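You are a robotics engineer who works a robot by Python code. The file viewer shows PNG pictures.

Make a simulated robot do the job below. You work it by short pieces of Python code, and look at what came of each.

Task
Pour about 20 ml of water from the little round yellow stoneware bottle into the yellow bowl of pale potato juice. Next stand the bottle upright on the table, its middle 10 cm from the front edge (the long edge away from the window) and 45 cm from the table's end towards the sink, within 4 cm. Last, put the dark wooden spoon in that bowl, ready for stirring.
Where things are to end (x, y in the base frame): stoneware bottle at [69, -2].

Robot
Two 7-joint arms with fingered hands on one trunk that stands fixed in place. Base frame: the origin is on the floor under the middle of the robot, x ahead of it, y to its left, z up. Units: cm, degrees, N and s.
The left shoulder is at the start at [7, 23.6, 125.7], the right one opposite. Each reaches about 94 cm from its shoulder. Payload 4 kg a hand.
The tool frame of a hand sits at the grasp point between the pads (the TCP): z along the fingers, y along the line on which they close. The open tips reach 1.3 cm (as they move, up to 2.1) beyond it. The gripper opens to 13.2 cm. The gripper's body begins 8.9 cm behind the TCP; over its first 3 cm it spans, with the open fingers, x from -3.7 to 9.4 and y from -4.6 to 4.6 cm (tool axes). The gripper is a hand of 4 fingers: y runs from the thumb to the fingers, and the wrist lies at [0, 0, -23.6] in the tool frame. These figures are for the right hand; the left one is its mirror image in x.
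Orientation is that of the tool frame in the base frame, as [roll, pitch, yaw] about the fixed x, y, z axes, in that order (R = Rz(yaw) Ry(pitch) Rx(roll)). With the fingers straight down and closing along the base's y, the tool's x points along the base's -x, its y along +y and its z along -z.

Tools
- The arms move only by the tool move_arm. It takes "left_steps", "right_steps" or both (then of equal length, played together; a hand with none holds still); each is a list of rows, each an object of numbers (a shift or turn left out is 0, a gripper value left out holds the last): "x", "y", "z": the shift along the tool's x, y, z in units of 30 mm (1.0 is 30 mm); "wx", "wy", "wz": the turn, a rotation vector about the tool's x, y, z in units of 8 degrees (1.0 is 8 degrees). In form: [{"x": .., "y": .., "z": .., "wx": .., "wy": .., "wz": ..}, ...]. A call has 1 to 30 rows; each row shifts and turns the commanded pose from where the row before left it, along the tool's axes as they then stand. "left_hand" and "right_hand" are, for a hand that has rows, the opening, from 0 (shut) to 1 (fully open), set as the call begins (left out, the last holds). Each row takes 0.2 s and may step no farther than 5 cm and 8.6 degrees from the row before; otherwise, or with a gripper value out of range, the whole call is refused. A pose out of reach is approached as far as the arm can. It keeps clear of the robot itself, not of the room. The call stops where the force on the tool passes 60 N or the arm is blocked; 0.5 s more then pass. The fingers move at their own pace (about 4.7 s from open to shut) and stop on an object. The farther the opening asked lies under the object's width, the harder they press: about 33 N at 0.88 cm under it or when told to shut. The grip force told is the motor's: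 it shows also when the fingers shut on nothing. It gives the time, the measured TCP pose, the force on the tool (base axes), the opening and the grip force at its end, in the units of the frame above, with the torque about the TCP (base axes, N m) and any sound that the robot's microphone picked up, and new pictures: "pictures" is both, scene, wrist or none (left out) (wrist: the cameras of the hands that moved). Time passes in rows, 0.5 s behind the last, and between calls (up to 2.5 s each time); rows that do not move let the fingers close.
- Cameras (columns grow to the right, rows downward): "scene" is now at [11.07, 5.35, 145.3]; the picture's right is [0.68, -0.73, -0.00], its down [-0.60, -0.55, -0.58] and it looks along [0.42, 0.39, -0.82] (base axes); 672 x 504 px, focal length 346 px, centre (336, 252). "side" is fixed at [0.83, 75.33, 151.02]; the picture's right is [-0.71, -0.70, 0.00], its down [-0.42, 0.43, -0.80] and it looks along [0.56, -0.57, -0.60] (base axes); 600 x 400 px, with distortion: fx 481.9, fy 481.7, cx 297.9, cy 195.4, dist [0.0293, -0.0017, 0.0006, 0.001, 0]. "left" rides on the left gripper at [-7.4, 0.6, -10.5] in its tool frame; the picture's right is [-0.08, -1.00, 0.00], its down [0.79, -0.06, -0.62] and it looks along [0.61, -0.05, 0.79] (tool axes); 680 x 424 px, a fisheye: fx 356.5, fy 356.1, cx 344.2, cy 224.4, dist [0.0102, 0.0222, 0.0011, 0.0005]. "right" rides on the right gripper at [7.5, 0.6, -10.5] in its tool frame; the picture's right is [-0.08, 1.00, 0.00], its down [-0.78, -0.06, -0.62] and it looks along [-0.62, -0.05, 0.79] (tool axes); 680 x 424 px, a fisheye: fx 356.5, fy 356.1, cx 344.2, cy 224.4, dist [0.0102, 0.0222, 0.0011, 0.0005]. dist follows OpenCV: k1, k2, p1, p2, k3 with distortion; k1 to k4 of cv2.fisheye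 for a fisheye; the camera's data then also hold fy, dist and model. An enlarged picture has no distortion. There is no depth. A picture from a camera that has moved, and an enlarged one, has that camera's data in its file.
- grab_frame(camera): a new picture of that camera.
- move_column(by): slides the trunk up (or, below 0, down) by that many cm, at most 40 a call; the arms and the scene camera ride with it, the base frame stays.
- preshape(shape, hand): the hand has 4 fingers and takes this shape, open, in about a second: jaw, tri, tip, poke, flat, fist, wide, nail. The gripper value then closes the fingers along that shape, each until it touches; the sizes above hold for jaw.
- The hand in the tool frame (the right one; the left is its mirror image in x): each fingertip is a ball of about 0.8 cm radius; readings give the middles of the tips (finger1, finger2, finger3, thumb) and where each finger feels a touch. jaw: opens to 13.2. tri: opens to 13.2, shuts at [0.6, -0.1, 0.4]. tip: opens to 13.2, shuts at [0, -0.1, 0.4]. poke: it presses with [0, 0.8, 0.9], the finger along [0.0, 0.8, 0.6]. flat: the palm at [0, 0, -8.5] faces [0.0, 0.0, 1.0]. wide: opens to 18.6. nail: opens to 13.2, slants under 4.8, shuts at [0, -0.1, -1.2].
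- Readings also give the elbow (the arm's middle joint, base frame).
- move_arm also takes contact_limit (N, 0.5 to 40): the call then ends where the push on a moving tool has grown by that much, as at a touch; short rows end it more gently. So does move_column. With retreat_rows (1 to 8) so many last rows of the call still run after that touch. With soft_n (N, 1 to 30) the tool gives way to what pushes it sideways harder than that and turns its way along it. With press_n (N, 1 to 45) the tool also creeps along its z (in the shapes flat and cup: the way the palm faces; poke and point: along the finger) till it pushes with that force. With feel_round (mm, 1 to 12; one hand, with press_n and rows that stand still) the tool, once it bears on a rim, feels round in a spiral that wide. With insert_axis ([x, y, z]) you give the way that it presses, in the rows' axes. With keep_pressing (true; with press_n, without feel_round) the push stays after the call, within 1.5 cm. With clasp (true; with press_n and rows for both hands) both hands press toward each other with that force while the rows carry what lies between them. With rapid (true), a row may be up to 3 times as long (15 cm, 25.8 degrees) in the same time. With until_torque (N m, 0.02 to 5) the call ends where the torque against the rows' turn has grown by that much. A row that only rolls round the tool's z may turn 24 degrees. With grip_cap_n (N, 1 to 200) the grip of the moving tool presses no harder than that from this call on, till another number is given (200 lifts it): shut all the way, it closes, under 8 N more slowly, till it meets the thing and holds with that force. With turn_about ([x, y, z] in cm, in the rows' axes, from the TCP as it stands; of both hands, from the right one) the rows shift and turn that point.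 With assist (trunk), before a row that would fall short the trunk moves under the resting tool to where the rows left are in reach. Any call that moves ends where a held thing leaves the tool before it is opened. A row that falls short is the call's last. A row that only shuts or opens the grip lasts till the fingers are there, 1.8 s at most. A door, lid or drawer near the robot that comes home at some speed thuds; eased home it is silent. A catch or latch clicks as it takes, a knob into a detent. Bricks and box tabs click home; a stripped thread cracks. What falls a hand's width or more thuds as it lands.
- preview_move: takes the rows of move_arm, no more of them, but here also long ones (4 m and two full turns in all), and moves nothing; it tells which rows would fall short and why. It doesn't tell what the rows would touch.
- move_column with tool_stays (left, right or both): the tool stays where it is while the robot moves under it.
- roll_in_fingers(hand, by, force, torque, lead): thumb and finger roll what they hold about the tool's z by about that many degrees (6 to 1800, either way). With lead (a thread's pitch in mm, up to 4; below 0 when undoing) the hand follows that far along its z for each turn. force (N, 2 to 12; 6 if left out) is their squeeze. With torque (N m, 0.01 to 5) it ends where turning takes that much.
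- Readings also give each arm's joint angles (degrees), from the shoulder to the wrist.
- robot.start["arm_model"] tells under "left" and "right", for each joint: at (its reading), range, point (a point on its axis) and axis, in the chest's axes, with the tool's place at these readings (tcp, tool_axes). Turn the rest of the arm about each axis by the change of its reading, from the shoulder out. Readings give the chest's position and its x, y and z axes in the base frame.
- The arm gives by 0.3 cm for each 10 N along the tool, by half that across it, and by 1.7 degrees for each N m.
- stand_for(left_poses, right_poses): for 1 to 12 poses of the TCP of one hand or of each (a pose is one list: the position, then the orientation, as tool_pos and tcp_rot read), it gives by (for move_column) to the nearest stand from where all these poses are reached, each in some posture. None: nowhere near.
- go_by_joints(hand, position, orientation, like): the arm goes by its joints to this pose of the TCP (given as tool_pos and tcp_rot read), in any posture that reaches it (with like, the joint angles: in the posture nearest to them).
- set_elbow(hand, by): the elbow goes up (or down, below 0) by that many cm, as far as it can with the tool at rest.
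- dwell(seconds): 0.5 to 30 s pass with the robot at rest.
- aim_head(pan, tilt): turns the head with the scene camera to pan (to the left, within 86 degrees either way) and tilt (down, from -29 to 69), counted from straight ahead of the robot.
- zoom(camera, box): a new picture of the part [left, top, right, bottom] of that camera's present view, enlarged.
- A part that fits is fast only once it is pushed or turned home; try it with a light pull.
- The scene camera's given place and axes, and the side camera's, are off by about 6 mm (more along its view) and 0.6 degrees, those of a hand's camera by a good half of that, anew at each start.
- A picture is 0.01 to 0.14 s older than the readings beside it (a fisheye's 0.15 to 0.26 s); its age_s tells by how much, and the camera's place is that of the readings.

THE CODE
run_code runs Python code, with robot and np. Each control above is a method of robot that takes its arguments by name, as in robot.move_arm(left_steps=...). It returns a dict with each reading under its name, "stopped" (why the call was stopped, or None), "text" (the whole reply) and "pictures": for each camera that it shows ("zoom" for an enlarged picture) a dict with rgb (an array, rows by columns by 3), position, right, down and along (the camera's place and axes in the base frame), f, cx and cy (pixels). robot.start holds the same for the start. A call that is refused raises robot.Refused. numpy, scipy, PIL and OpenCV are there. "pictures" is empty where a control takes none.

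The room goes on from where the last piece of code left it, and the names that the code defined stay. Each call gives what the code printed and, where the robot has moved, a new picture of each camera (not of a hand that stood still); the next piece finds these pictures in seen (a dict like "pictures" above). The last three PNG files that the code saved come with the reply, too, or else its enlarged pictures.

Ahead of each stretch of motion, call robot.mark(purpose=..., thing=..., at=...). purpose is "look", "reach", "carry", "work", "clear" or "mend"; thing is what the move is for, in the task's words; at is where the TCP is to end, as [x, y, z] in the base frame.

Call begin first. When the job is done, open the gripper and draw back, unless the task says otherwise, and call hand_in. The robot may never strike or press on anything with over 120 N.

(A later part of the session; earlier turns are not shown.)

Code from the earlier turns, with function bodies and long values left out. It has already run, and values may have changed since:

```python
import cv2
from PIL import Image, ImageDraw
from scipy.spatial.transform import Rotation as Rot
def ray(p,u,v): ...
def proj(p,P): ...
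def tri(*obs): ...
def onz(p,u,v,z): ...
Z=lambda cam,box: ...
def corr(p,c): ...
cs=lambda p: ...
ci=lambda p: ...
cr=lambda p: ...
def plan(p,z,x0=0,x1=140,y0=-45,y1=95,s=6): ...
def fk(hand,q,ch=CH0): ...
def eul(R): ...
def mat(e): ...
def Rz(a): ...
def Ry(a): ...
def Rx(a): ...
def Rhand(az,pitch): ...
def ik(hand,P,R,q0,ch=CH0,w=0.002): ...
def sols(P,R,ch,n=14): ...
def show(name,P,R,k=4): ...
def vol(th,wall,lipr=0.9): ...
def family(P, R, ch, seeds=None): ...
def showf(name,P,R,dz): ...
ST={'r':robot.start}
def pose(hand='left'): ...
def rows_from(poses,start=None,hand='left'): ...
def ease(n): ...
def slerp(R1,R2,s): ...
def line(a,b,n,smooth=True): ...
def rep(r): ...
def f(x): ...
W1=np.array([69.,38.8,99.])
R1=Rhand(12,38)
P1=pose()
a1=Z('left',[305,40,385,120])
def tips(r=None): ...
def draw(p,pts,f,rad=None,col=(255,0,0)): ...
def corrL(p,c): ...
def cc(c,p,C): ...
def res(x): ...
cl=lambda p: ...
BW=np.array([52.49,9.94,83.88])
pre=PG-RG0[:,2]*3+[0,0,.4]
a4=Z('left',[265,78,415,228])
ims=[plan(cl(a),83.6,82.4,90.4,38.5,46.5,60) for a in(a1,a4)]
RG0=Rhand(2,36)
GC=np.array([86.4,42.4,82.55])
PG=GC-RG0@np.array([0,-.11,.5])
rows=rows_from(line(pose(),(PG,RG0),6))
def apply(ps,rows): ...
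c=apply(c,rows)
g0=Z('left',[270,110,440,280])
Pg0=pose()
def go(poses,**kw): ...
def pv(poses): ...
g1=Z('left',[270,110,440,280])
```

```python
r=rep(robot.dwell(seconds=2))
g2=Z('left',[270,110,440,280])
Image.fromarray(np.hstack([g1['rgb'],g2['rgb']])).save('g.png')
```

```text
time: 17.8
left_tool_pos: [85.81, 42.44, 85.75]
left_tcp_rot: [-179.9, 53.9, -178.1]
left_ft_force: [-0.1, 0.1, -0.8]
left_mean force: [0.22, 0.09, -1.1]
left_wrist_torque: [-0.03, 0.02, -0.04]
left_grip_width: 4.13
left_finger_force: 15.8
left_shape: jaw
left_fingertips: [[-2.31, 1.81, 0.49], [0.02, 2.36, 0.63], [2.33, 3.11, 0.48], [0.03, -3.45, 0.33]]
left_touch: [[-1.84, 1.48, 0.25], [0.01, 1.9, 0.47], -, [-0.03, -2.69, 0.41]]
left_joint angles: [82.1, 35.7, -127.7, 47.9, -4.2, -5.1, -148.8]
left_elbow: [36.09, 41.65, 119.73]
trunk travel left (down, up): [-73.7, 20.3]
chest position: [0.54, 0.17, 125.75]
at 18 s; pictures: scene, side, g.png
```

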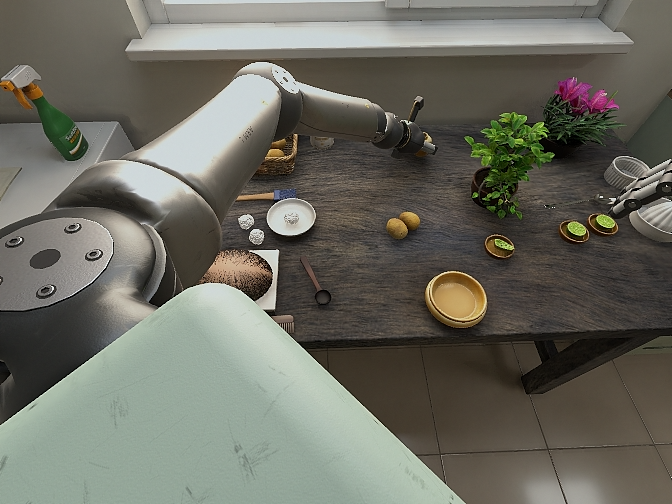

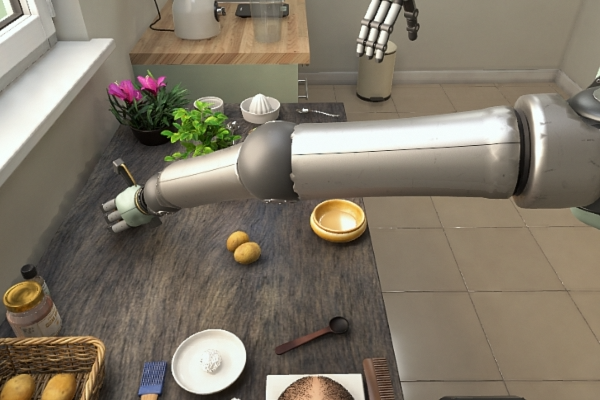

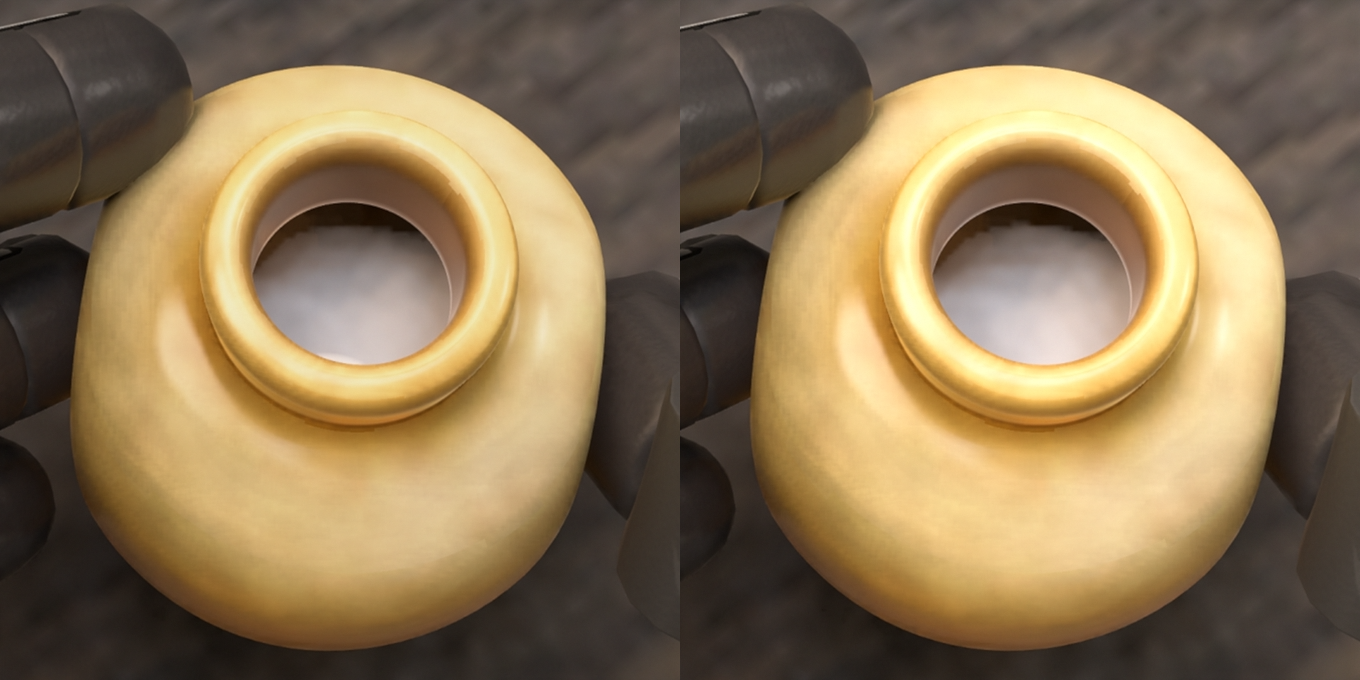

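```python
m0=onz(cl(g0),361,243,85.6);print('mouth at grasp',m0)
mt0=Pg0[1].T@(m0-Pg0[0]);ax0=Pg0[1].T@np.array([0,0,1.])
o,d=ray(cl(g2),358,259);Pn,Rn=pose()
dist=np.linalg.norm(m0-cl(g0)['position']);mt=Rn.T@(o+d*(dist-.03)-Pn)
piv=np.array([0,-.4,.45]);rv=np.cross(mt0-piv,mt-piv)/np.linalg.norm(mt-piv)**2
print(mt0,mt,np.degrees(rv))
AX=Rot.from_rotvec(rv).apply(ax0);MT=mt
FW=np.cross([0,1,0],AX);FW/=np.linalg.norm(FW)
RB=np.array([FW,np.cross(AX,FW),AX]).T   # bottle axes in the tool frame
LIP=MT+FW*1.0
print(RB,LIP)
AZ=-15
def drop(th):
    t=np.radians(th);return max((5.75-z)*np.cos(t)+(rr-1)*np.sin(t) for rr,z in[(2.0,0),(2.4,.5),(2.65,1.3),(2.75,2.5)])
def pourpose(th,extra=0):
    R=Rz(AZ)@Ry(th)@RB.T
    lip=np.r_[BW[:2]+Rz(AZ)[:2,0]*0.8,84.7+drop(th)+extra]
    return lip-R@LIP,R
for t in(0,20,45,65,75):print(t,pourpose(t)[0],eul(pourpose(t)[1]))
def bez(pts,s):
    pts=[np.array(p,float) for p in pts]
    while len(pts)>1: pts=[a+(b-a)*s for a,b in zip(pts[:-1],pts[1:])]
    return pts[0]
c=ST['c'];E=pourpose(22);path=[]
for s in ease(26):
    P=bez([c[0],c[0]+[-7,-3,7],E[0]+[10,10,3.5],E[0]],s)
    Ru=slerp(c[1],pourpose(0)[1],s)
    u=np.clip((s-.6)/.4,0,1);axis=Rz(AZ)[:,1]
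    path.append((P,Rot.from_rotvec(axis*np.radians(22*u*u)).as_matrix()@Ru))
print(np.array([p for p,_ in path])[::3])
if pv(path+[pourpose(50),pourpose(80)]):
    robot.mark(purpose='carry',thing='little round yellow stoneware bottle',at=E[0].tolist())
    r=go(path)
    b_sc=Z('scene',[415,250,500,330]);b_r=Z('right',[430,0,540,75])
```

```text
mouth at grasp [86.35 42.62 85.6 ]
[-2.16 -0.12 -1.39] [-1.95 -0.13 -1.5 ] [-0.32 -4.57 -0.32]
[[-0.65  0.01 -0.76]
 [ 0.    1.    0.01]
 [ 0.76  0.01 -0.65]] [-2.6  -0.13 -0.74]
0 [52.21 10.17 88.  ] [179.2   49.43 164.39]
20 [51.47 10.37 88.53] [179.44  29.43 164.54]
45 [50.86 10.53 88.54] [179.63   4.43 164.6 ]
65 [50.69 10.58 88.18] [179.77 -15.57 164.59]
75 [50.73 10.57 87.9 ] [179.85 -25.57 164.56]
[[85.59 42.46 85.88]
 [84.22 41.74 87.04]
 [81.05 39.5  88.83]
 [76.02 35.17 90.37]
 [69.67 29.07 91.11]
 [63.05 22.36 90.94]
 [57.35 16.47 90.14]
 [53.4  12.4  89.19]
 [51.53 10.52 88.6 ]]
left hand would fall short: row 28 (row 28: the arm would meet the other arm; short by 0.3 cm and 11.0 degrees; the last pose is in reach with the trunk moved by 5.0 cm; with assist the robot looks for a place from which the rows are in reach)
left fingertips at the last pose, as now bent (base frame): [[53.0, 11.8, 86.2], [51.2, 12.9, 87.3], [49.5, 14.1, 88.6], [49.8, 7.3, 87.5]]
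at 18 s; pictures: scene, side
```

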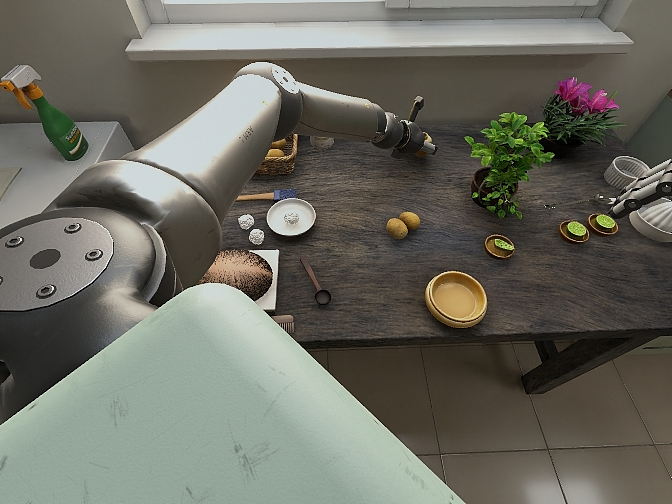

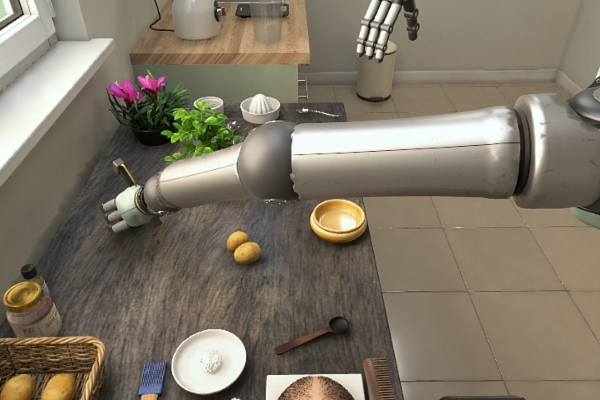

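```python
def carry():
    c=ST['c'];E=pourpose(22);path=[]
    for s in ease(26):
        P=bez([c[0],c[0]+[-7,-3,7],E[0]+[10,10,3.5],E[0]],s)
        Ru=slerp(c[1],pourpose(0)[1],s)
        u=np.clip((s-.6)/.4,0,1);axis=Rz(AZ)[:,1]
        path.append((P,Rot.from_rotvec(axis*np.radians(22*u*u)).as_matrix()@Ru))
    return path
for AZ in(-8,0,8):
    print(AZ);pv(carry()+[pourpose(50),pourpose(75),pourpose(85)])
```

```text
-8
every row is in reach
left fingertips at the last pose, as now bent (base frame): [[52.7, 11.9, 85.9], [50.8, 12.8, 87.2], [49.2, 13.7, 88.7], [50.1, 7.0, 87.4]]
0
every row is in reach
left fingertips at the last pose, as now bent (base frame): [[52.4, 11.9, 86.0], [50.5, 12.5, 87.2], [48.7, 13.2, 88.7], [50.6, 6.7, 87.5]]
8
every row is in reach
left fingertips at the last pose, as now bent (base frame): [[52.1, 11.8, 85.9], [50.1, 12.2, 87.2], [48.3, 12.6, 88.7], [51.0, 6.4, 87.4]]
at 18 s; pictures: scene, side
```

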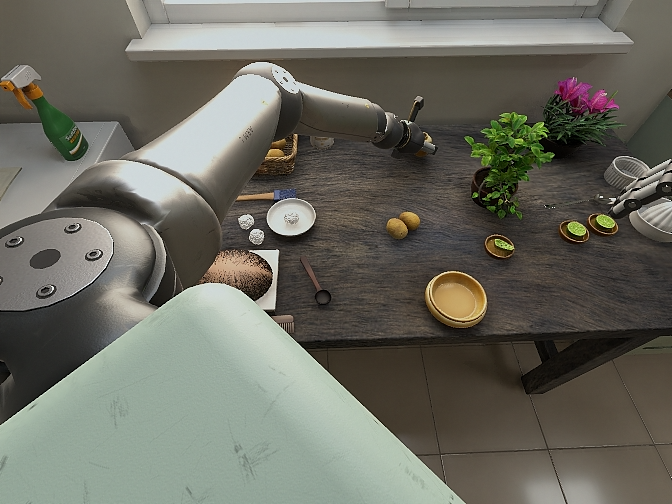

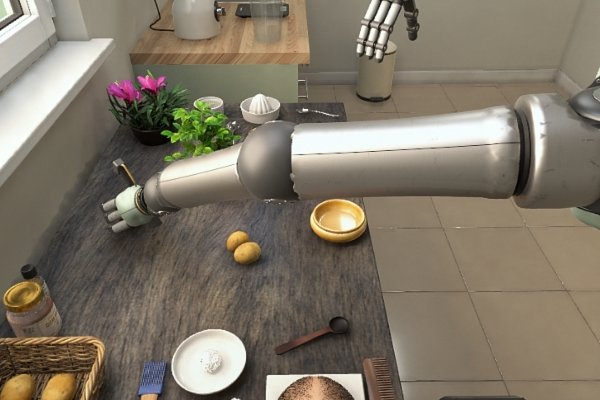

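```python
AZ=0
path=carry()
robot.mark(purpose='carry',thing='little round yellow stoneware bottle',at=path[-1][0].tolist())
r=go(path)
b_sc=Z('scene',[415,266,500,330]);b_r=Z('right',[430,0,540,75]);b_si=Z('side',[303,193,373,245])
```

```text
time: 23.8
left_tool_pos: [51.36, 10.15, 88.69]
left_tcp_rot: [179.3, 27.5, 179.3]
left_ft_force: [-0.6, 0.3, -1.2]
left_wrist_torque: [0.0, 0.0, 0.01]
left_grip_width: 4.15
left_finger_force: 16.2
left_shape: jaw
left_fingertips: [[-2.31, 1.81, 0.49], [0.02, 2.36, 0.63], [2.33, 3.11, 0.48], [0.03, -3.45, 0.33]]
left_touch: [[-1.85, 1.53, 0.26], [0.03, 1.92, 0.55], -, [-0.01, -2.68, 0.42]]
left_joint angles: [94.9, 26.0, -112.2, 119.7, -71.8, -33.5, -88.1]
left_elbow: [39.46, 35.97, 127.31]
left joints allow a turn about the tool's z of: [90.0, -260.0]
trunk travel left (down, up): [-73.7, 20.3]
chest position: [0.56, 0.07, 125.79]
cmd [51.32 10.09 88.56] [179.45  27.43 179.55] stopped None
at 24 s; pictures: scene, left, side, 058_zoom.png, 059_zoom.png, 060_zoom.png
```

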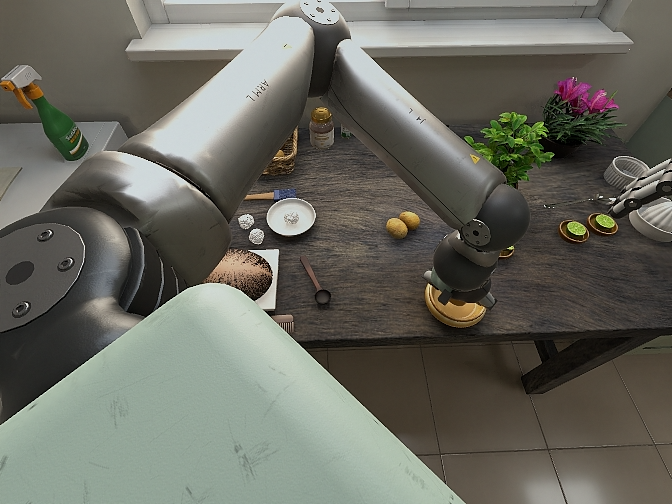

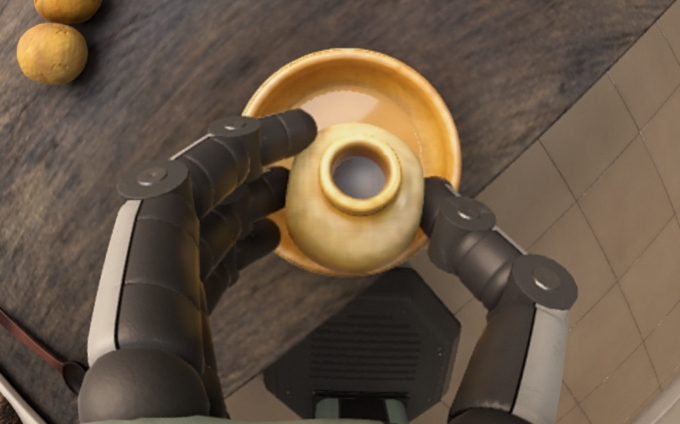

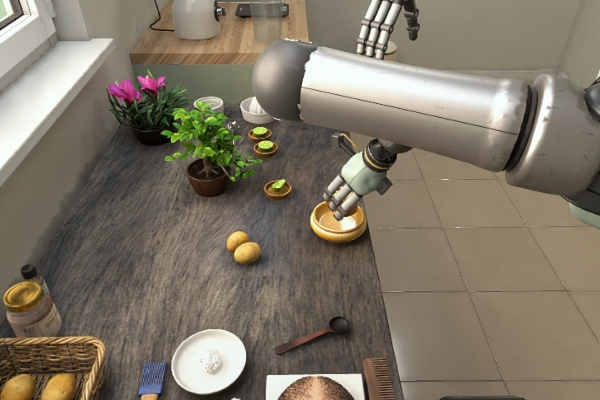

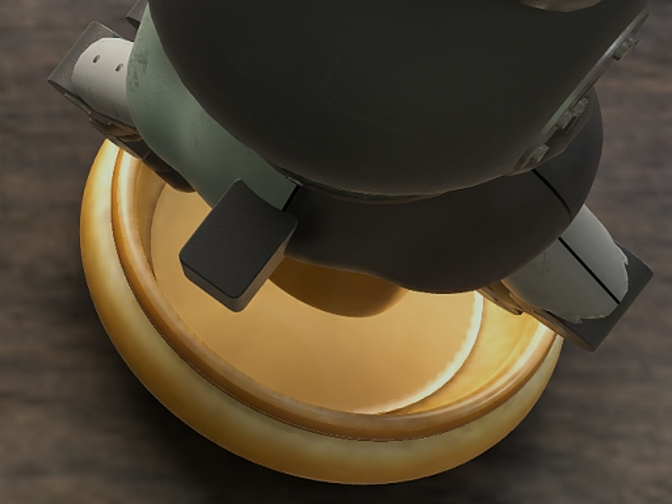

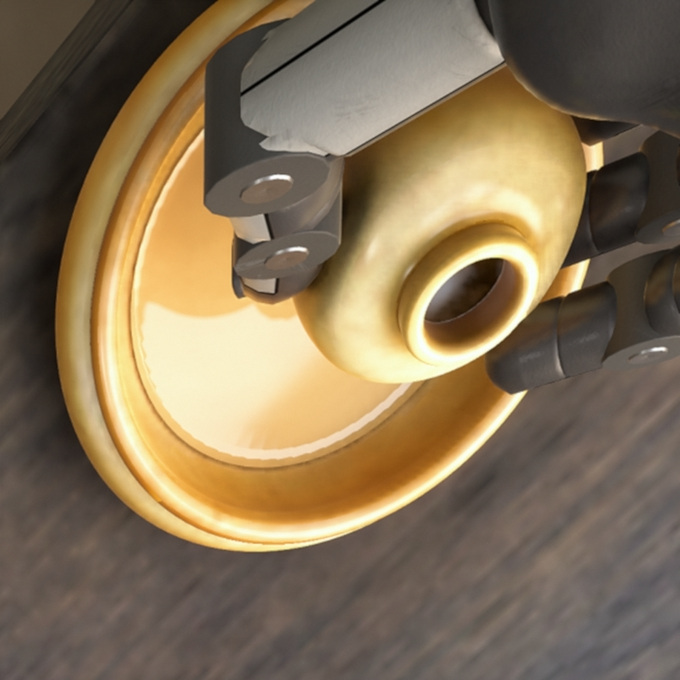

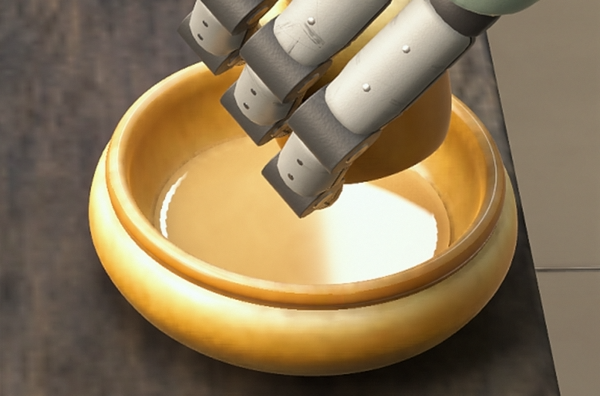

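```python
Pn,Rn=pose()
print('mouth',tri((cl(seen['left']),361,176),(cr(b_r),474,302)),Pn+Rn@MT)
robot.mark(purpose='work',thing='pour water from the stoneware bottle into the yellow bowl',at=pourpose(65)[0].tolist())
r=go([pourpose(22+33*s) for s in ease(13)]+[pourpose(55)]*5)
def snap(): return dict(sc=Z('scene',[415,266,500,330]),r=Z('right',[430,0,540,75]),si=Z('side',[303,193,373,245]))
s55=snap();s55['l']=Z('left',[225,20,485,280])
```

```text
mouth (array([52.47,  9.99, 90.99]), [0.01, 0.01]) [52.4   9.99 90.91]
time: 27.5
left_tool_pos: [50.68, 10.04, 88.34]
left_tcp_rot: [179.8, -5.4, 179.6]
left_ft_force: [0.0, -0.3, -1.3]
left_mean force: [-0.1, 0.15, -1.14]
left_wrist_torque: [0.03, -0.04, 0.02]
left_grip_width: 4.16
left_finger_force: 15.8
left_shape: jaw
left_fingertips: [[-2.31, 1.81, 0.49], [0.0, 2.41, 0.56], [2.33, 3.11, 0.48], [0.03, -3.45, 0.33]]
left_touch: [[-1.9, 1.48, 0.34], [0.03, 1.84, 0.48], -, [-0.02, -2.68, 0.39]]
left_joint angles: [98.6, 21.1, -113.5, 95.2, -70.9, 11.1, -107.2]
left_elbow: [40.21, 33.06, 129.77]
left joints allow a turn about the tool's z of: [80.0, -280.0]
trunk travel left (down, up): [-73.7, 20.3]
chest position: [0.58, 0.06, 125.82]
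cmd [50.63 10.09 88.38] [179.7   -5.57 179.6 ] stopped None
at 28 s; pictures: scene, left, side, 064_zoom.png, 065_zoom.png, 066_zoom.png
```

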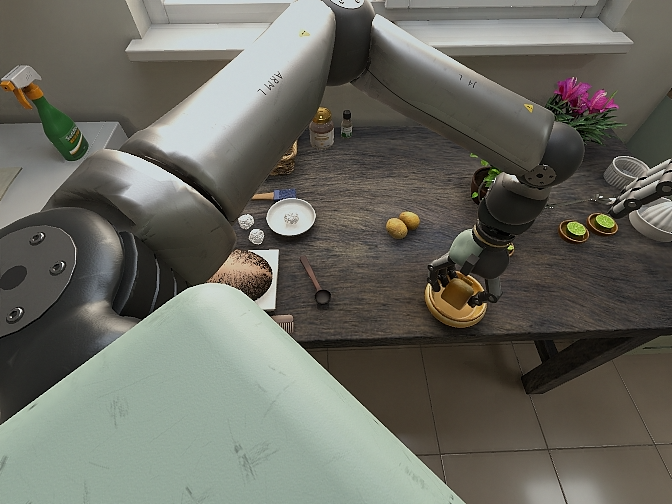

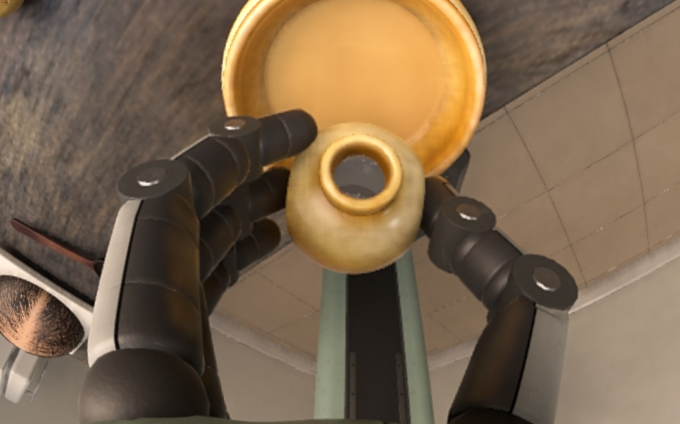

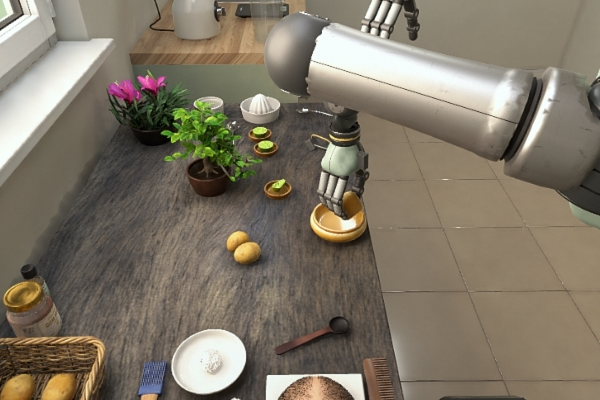

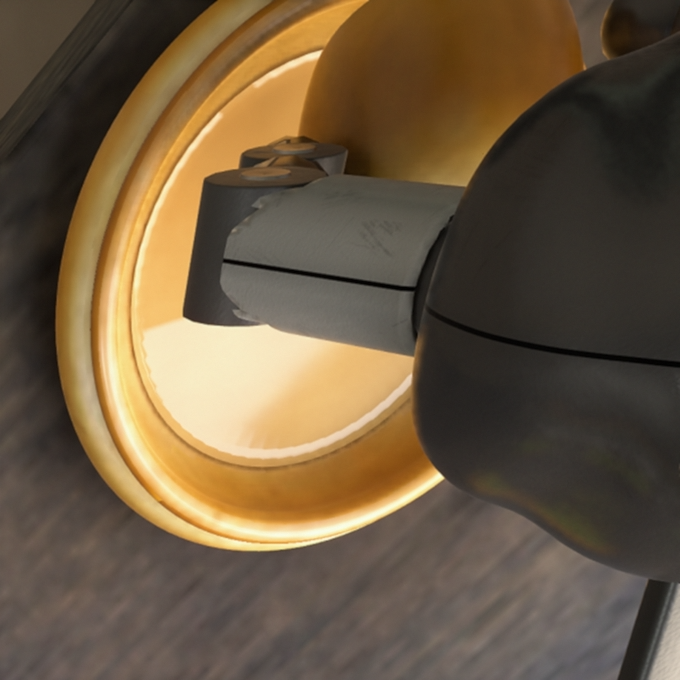

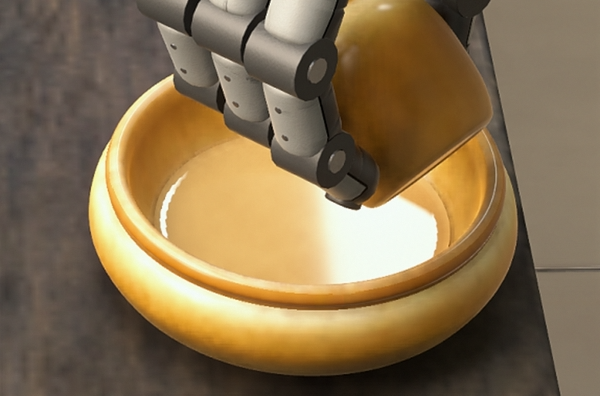

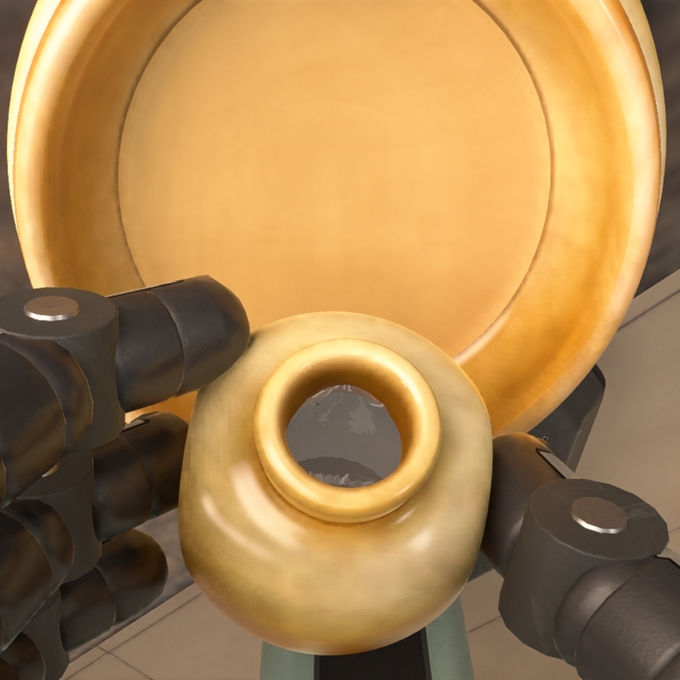

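```python
def neck(f='neck.png'):
    n=Z('left',[310,126,412,228]);Image.fromarray((255*(n['rgb']/255.)**0.7).astype(np.uint8)).save(f);return n
n55=neck()
def unwrap(p,a0=-180,a1=180):
    az=np.radians(np.arange(a0,a1,.4));zz=np.arange(84.2,81.0,-.02)
    A,ZZ=np.meshgrid(az,zz);rr=4.3+(ZZ-81.75)*.36
    uv=proj(p,np.stack([BW[0]+rr*np.cos(A),BW[1]+rr*np.sin(A),ZZ],-1).reshape(-1,3)).reshape(*A.shape,2).astype(np.float32)
    return cv2.remap(p['rgb'],uv[...,0],uv[...,1],cv2.INTER_CUBIC)
Image.fromarray(np.vstack([unwrap(cr(b_r)),unwrap(cr(s55['r'])),unwrap(ci(b_si)),unwrap(ci(s55['si'])),unwrap(cl(s55['l']))])).save('uw.png')
```

```text
at 30 s; pictures: neck.png, uw.png
```

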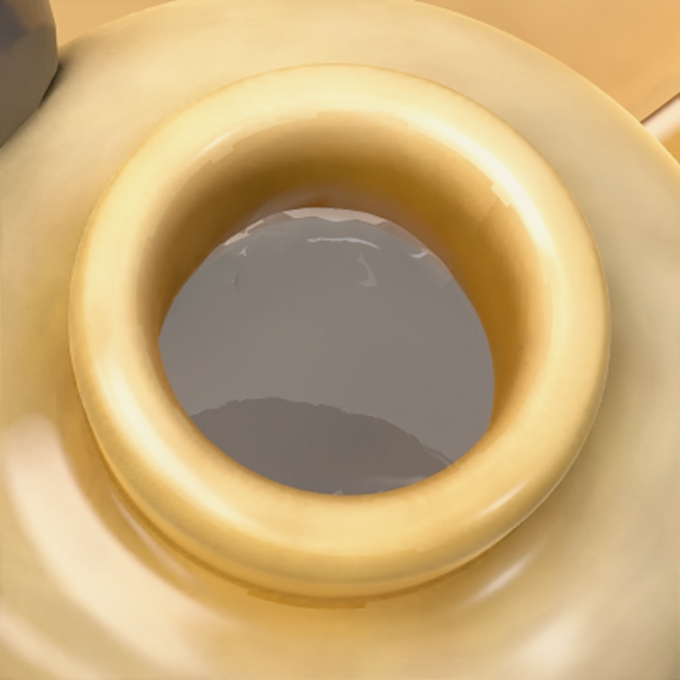

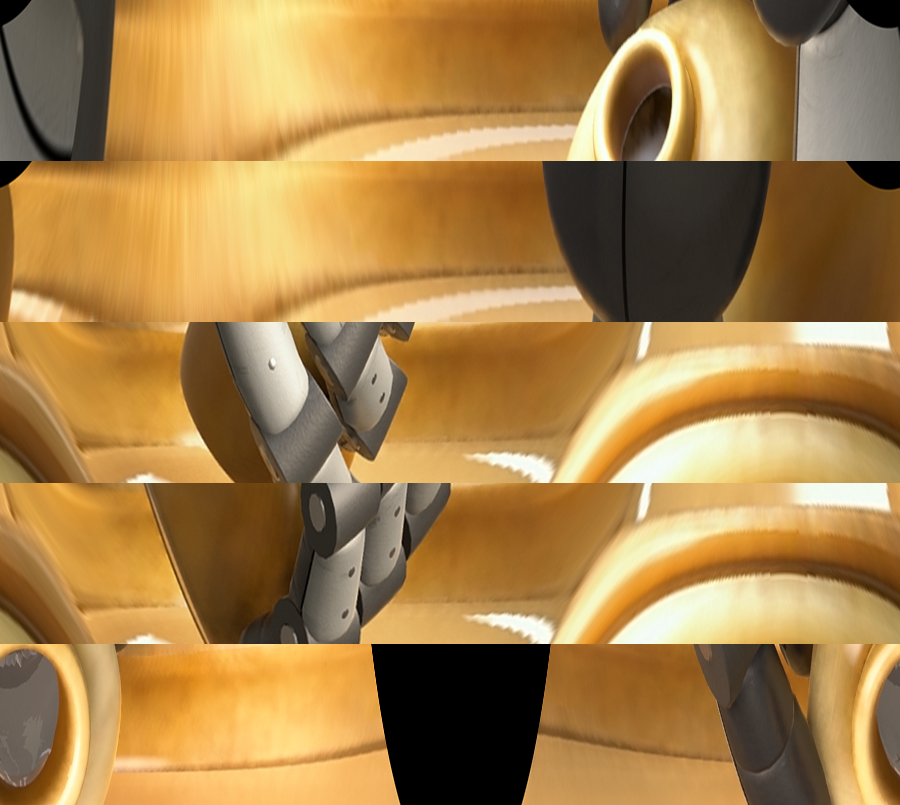

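```python
pv([pourpose(68),pourpose(85),pourpose(95)])
r=go([pourpose(55+13*s) for s in ease(9)]+[pourpose(68)]*4)
s68=snap();s68['l']=Z('left',[215,0,495,230]);n68=neck()
Image.fromarray(s68['l']['rgb']).save('l.png')
Image.fromarray(np.vstack([unwrap(cr(s55['r'])),unwrap(cr(s68['r'])),unwrap(ci(s55['si'])),unwrap(ci(s68['si'])),unwrap(cl(s55['l'])),unwrap(cl(s68['l']))])).save('uw.png')
```

```text
left hand would fall short: row 3 (row 3: joint 3, 5 at its end (1 is at the shoulder); short by 0.3 cm and 10.0 degrees; the last pose is in reach with the trunk moved by -15.0 cm; with assist the robot looks for a place from which the rows are in reach)
left fingertips at the last pose, as now bent (base frame): [[52.3, 11.9, 85.6], [50.6, 12.5, 87.2], [49.1, 13.2, 88.9], [50.7, 6.7, 87.3]]
time: 32.3
left_tool_pos: [50.73, 9.98, 88.1]
left_tcp_rot: [179.8, -18.7, 179.6]
left_ft_force: [-0.4, 0.9, -0.8]
left_mean force: [0.19, -0.13, -1.04]
left_wrist_torque: [-0.02, -0.01, 0.0]
left_grip_width: 4.16
left_finger_force: 15.9
left_shape: jaw
left_fingertips: [[-2.31, 1.81, 0.49], [0.0, 2.41, 0.56], [2.33, 3.11, 0.48], [0.03, -3.45, 0.33]]
left_touch: [[-1.92, 1.51, 0.25], [0.03, 1.74, 0.47], -, [-0.04, -2.59, 0.36]]
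left_joint angles: [99.1, 13.2, -120.2, 79.5, -72.4, 30.3, -116.6]
left_elbow: [41.36, 28.78, 129.54]
left joints allow a turn about the tool's z of: [70.0, -290.0]
trunk travel left (down, up): [-73.7, 20.3]
chest position: [0.6, 0.04, 125.76]
cmd [50.59 10.09 88.09] [179.79 -18.57 179.58] stopped None
at 33 s; pictures: scene, left, side, neck.png, l.png, uw.png
```

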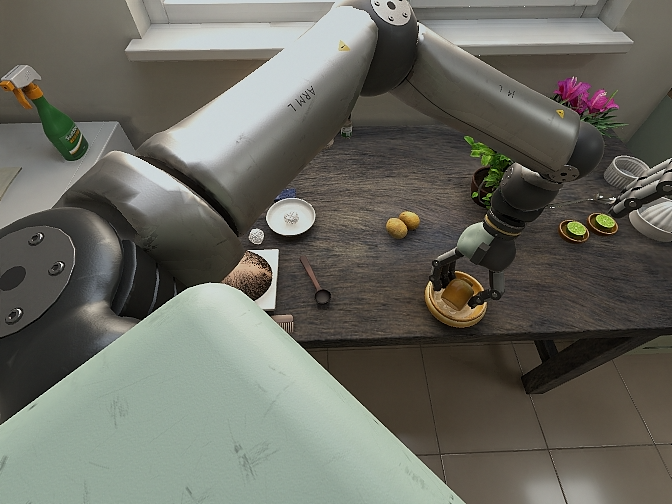

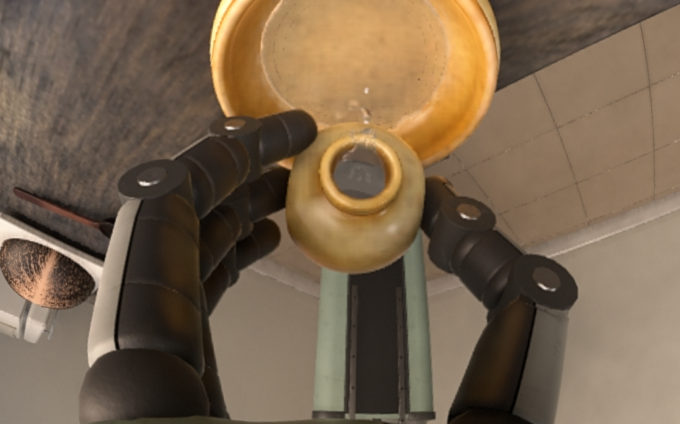

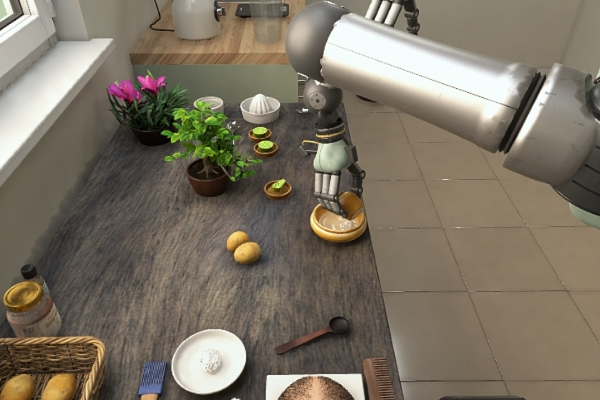

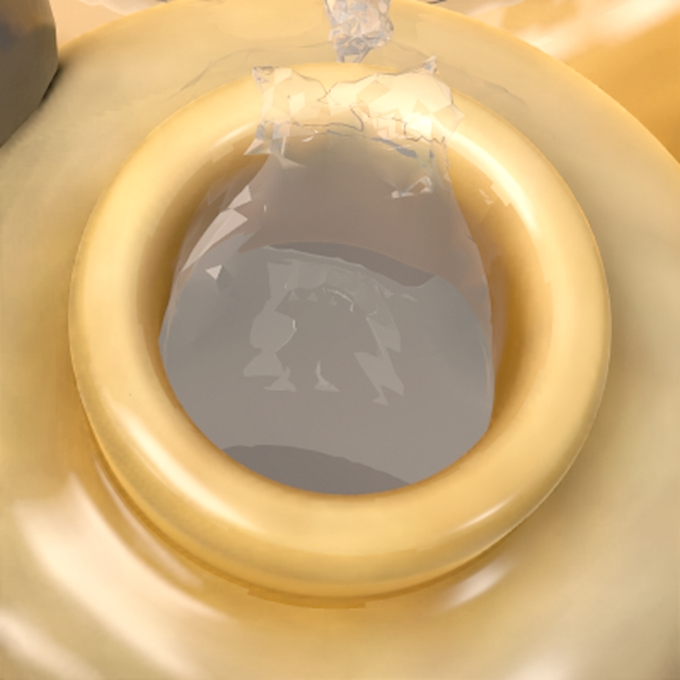

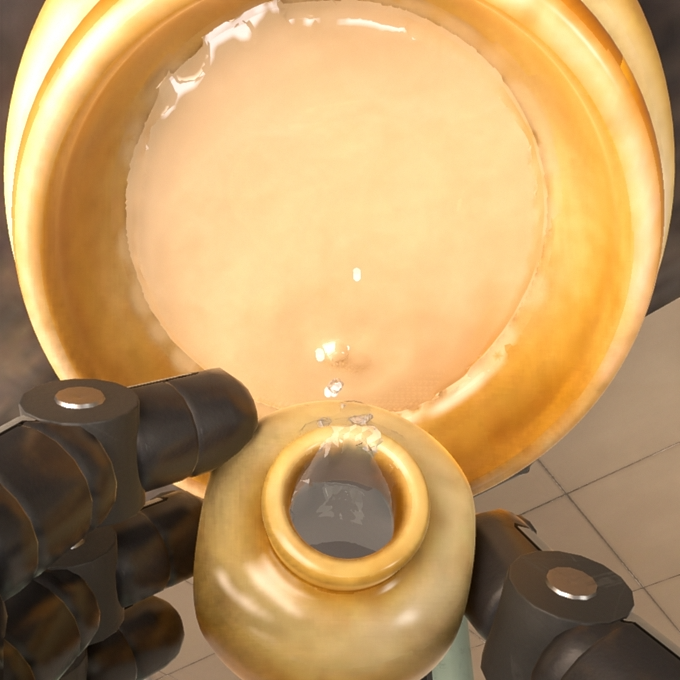

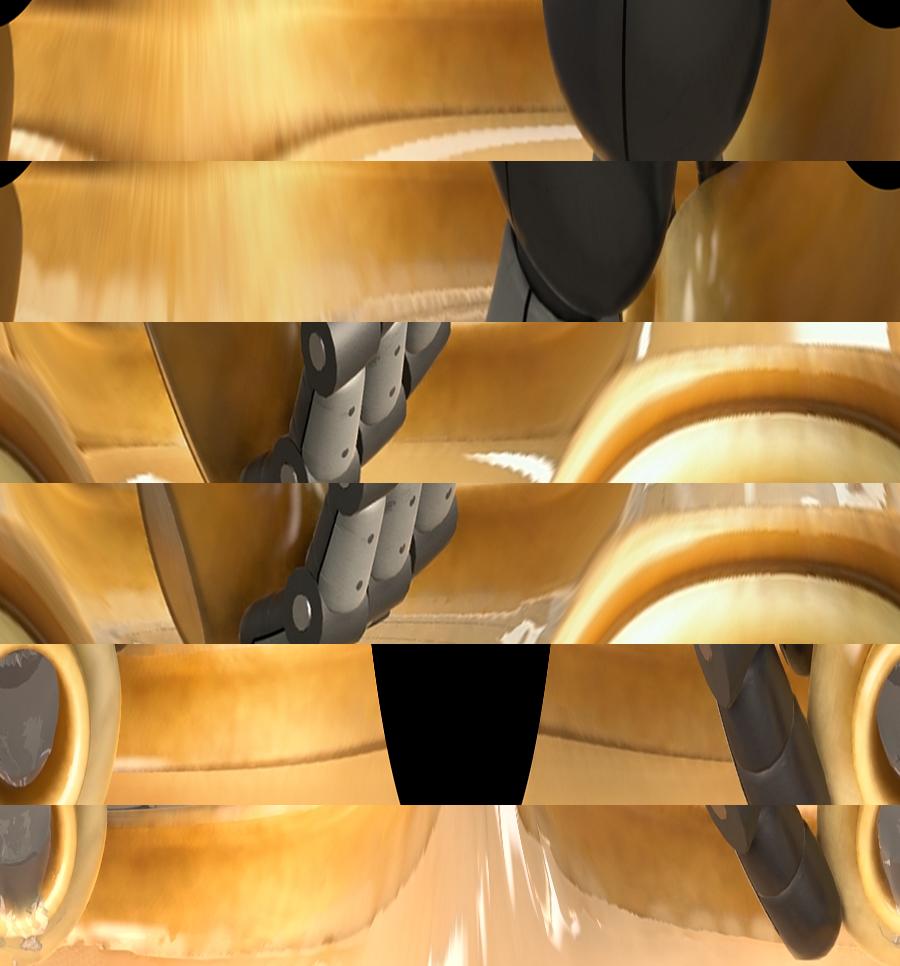

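```python
r=rep(robot.dwell(seconds=3))
def look(prev):
    s=snap();s['l']=Z('left',[215,0,495,230]);s['n']=neck()
    Image.fromarray(np.hstack([s['l']['rgb'],s['r']['rgb']])).save('l.png')
    Image.fromarray(np.vstack([unwrap(cr(prev['r'])),unwrap(cr(s['r'])),unwrap(ci(prev['si'])),unwrap(ci(s['si'])),unwrap(cl(prev['l'])),unwrap(cl(s['l']))])).save('uw.png')
    return s
s68b=look(s55)
```

```text
time: 38.1
left_tool_pos: [50.73, 9.98, 88.11]
left_tcp_rot: [179.8, -18.7, 179.6]
left_ft_force: [0.2, 0.4, -0.5]
left_mean force: [0.07, 0.34, -1.13]
left_wrist_torque: [0.01, -0.01, -0.02]
left_grip_width: 4.18
left_finger_force: 15.7
left_shape: jaw
left_fingertips: [[-2.27, 1.74, 0.46], [-0.02, 2.31, 0.53], [2.33, 3.11, 0.48], [0.06, -3.43, 0.44]]
left_touch: [[-1.89, 1.44, 0.32], [0.01, 1.79, 0.51], -, [-0.05, -2.81, 0.42]]
left_joint angles: [99.2, 13.2, -120.2, 79.5, -72.4, 30.3, -116.6]
left_elbow: [41.36, 28.78, 129.54]
trunk travel left (down, up): [-73.7, 20.3]
chest position: [0.6, 0.04, 125.76]
at 38 s; pictures: scene, side, neck.png, l.png, uw.png
```

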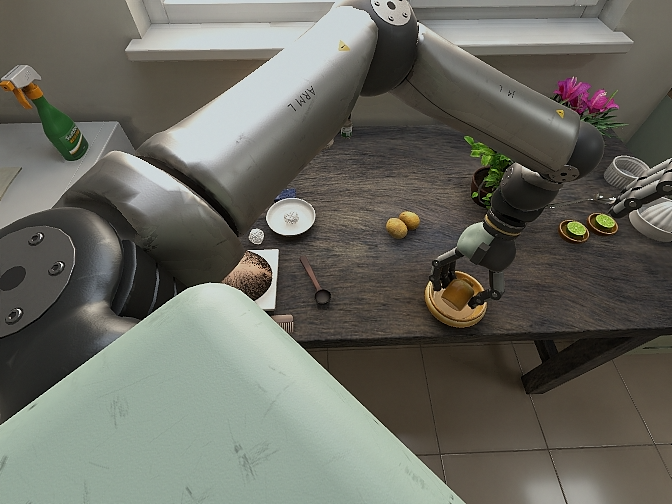

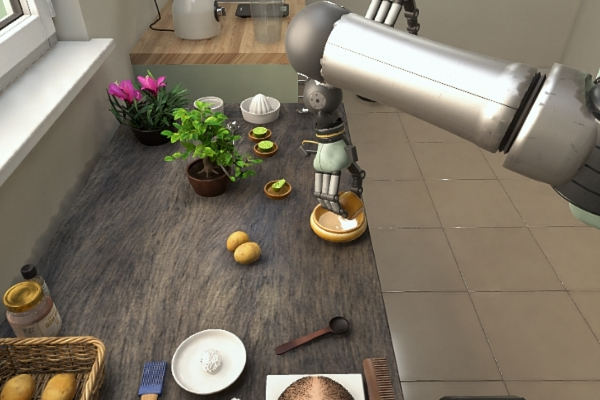

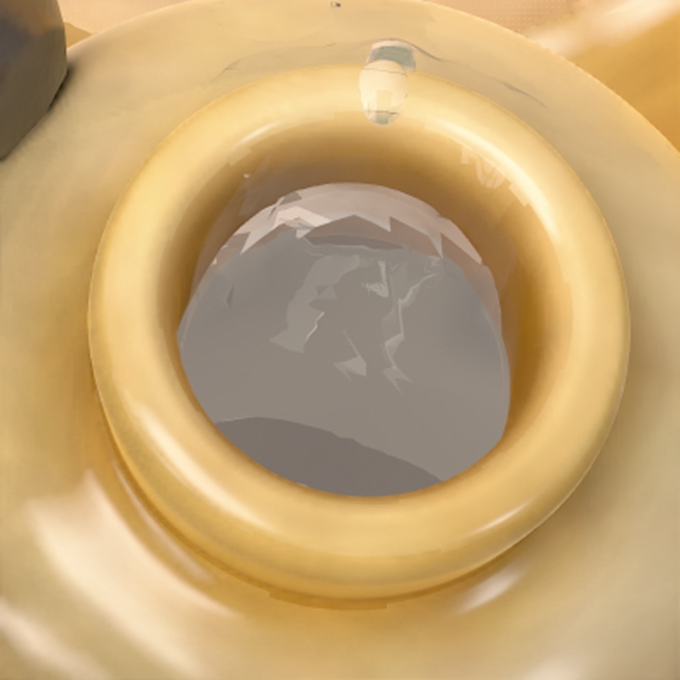

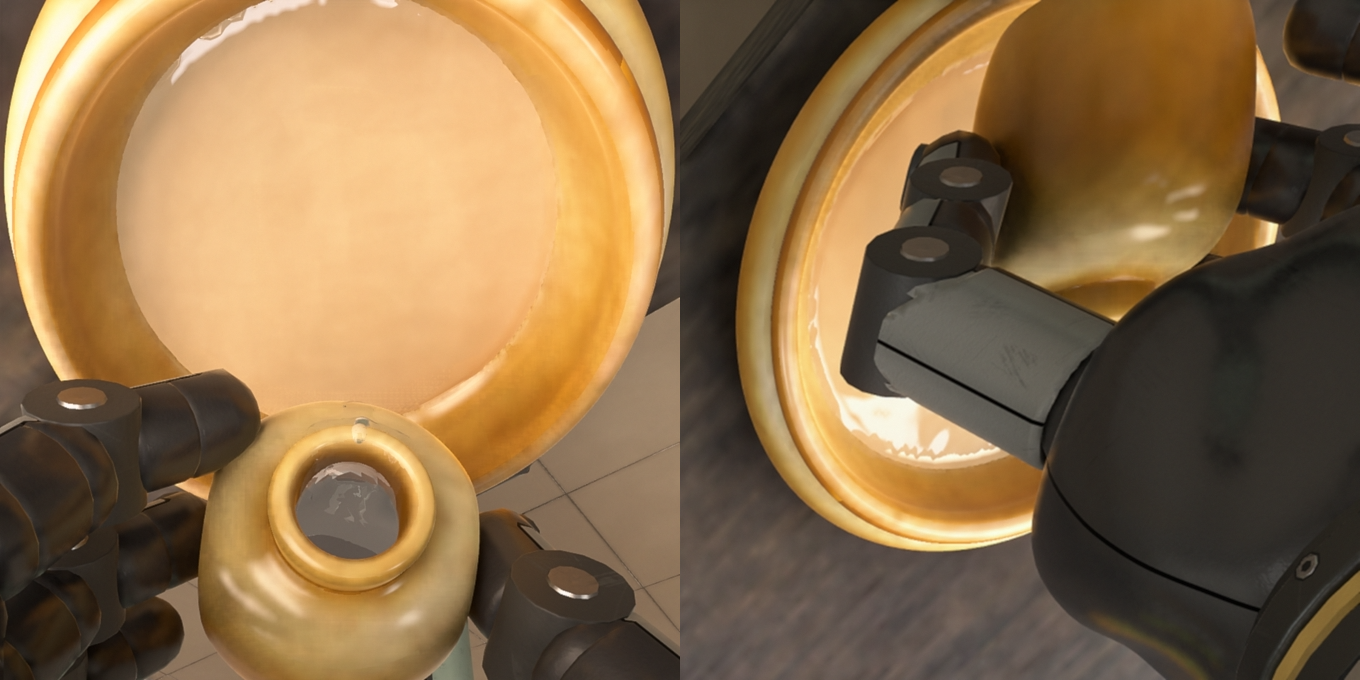

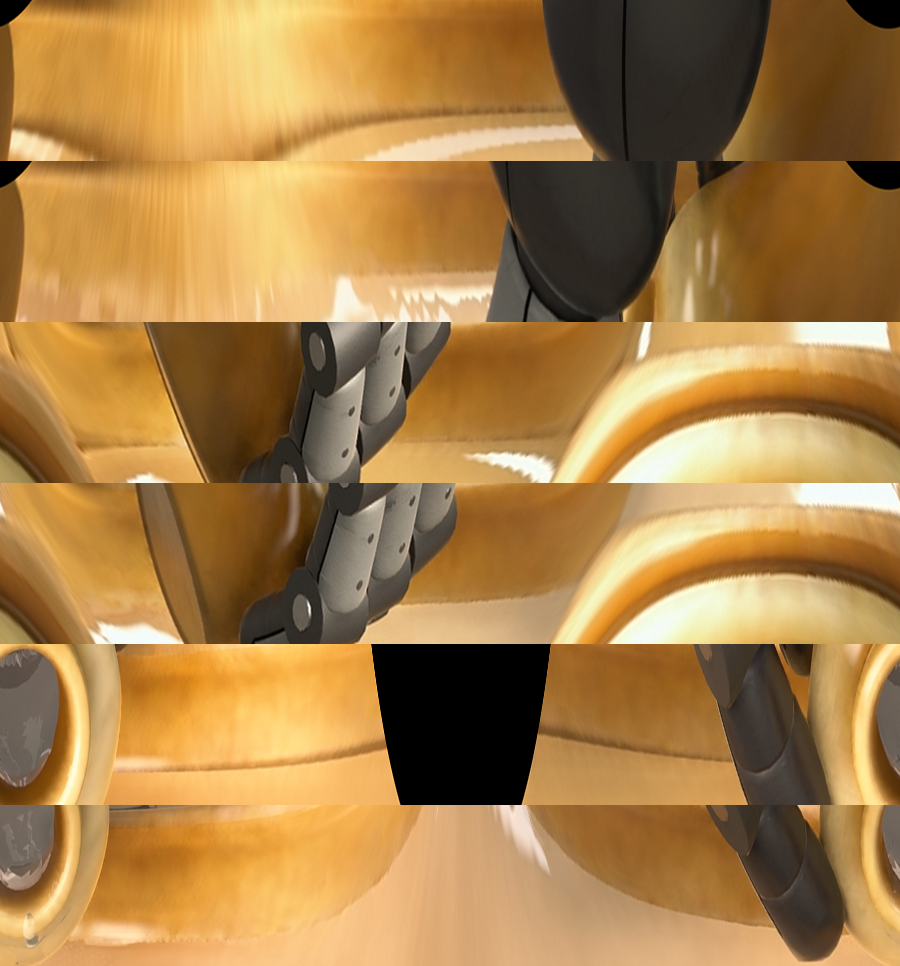

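```python
r=rep(robot.dwell(seconds=4))
s68c=look(s55)
```

```text
time: 42.1
left_tool_pos: [50.73, 9.98, 88.11]
left_tcp_rot: [179.8, -18.7, 179.6]
left_ft_force: [-0.1, -0.1, -1.0]
left_mean force: [0.03, 0.17, -1.1]
left_wrist_torque: [0.03, -0.05, -0.02]
left_grip_width: 4.18
left_finger_force: 16.2
left_shape: jaw
left_fingertips: [[-2.27, 1.74, 0.46], [-0.02, 2.31, 0.53], [2.33, 3.11, 0.48], [0.06, -3.43, 0.44]]
left_touch: [[-1.87, 1.41, 0.29], [-0.04, 1.79, 0.5], -, [0.06, -2.81, 0.41]]
left_joint angles: [99.2, 13.2, -120.2, 79.5, -72.4, 30.3, -116.6]
left_elbow: [41.36, 28.78, 129.54]
trunk travel left (down, up): [-73.7, 20.3]
chest position: [0.6, 0.04, 125.76]
at 42 s; pictures: scene, side, neck.png, l.png, uw.png
```

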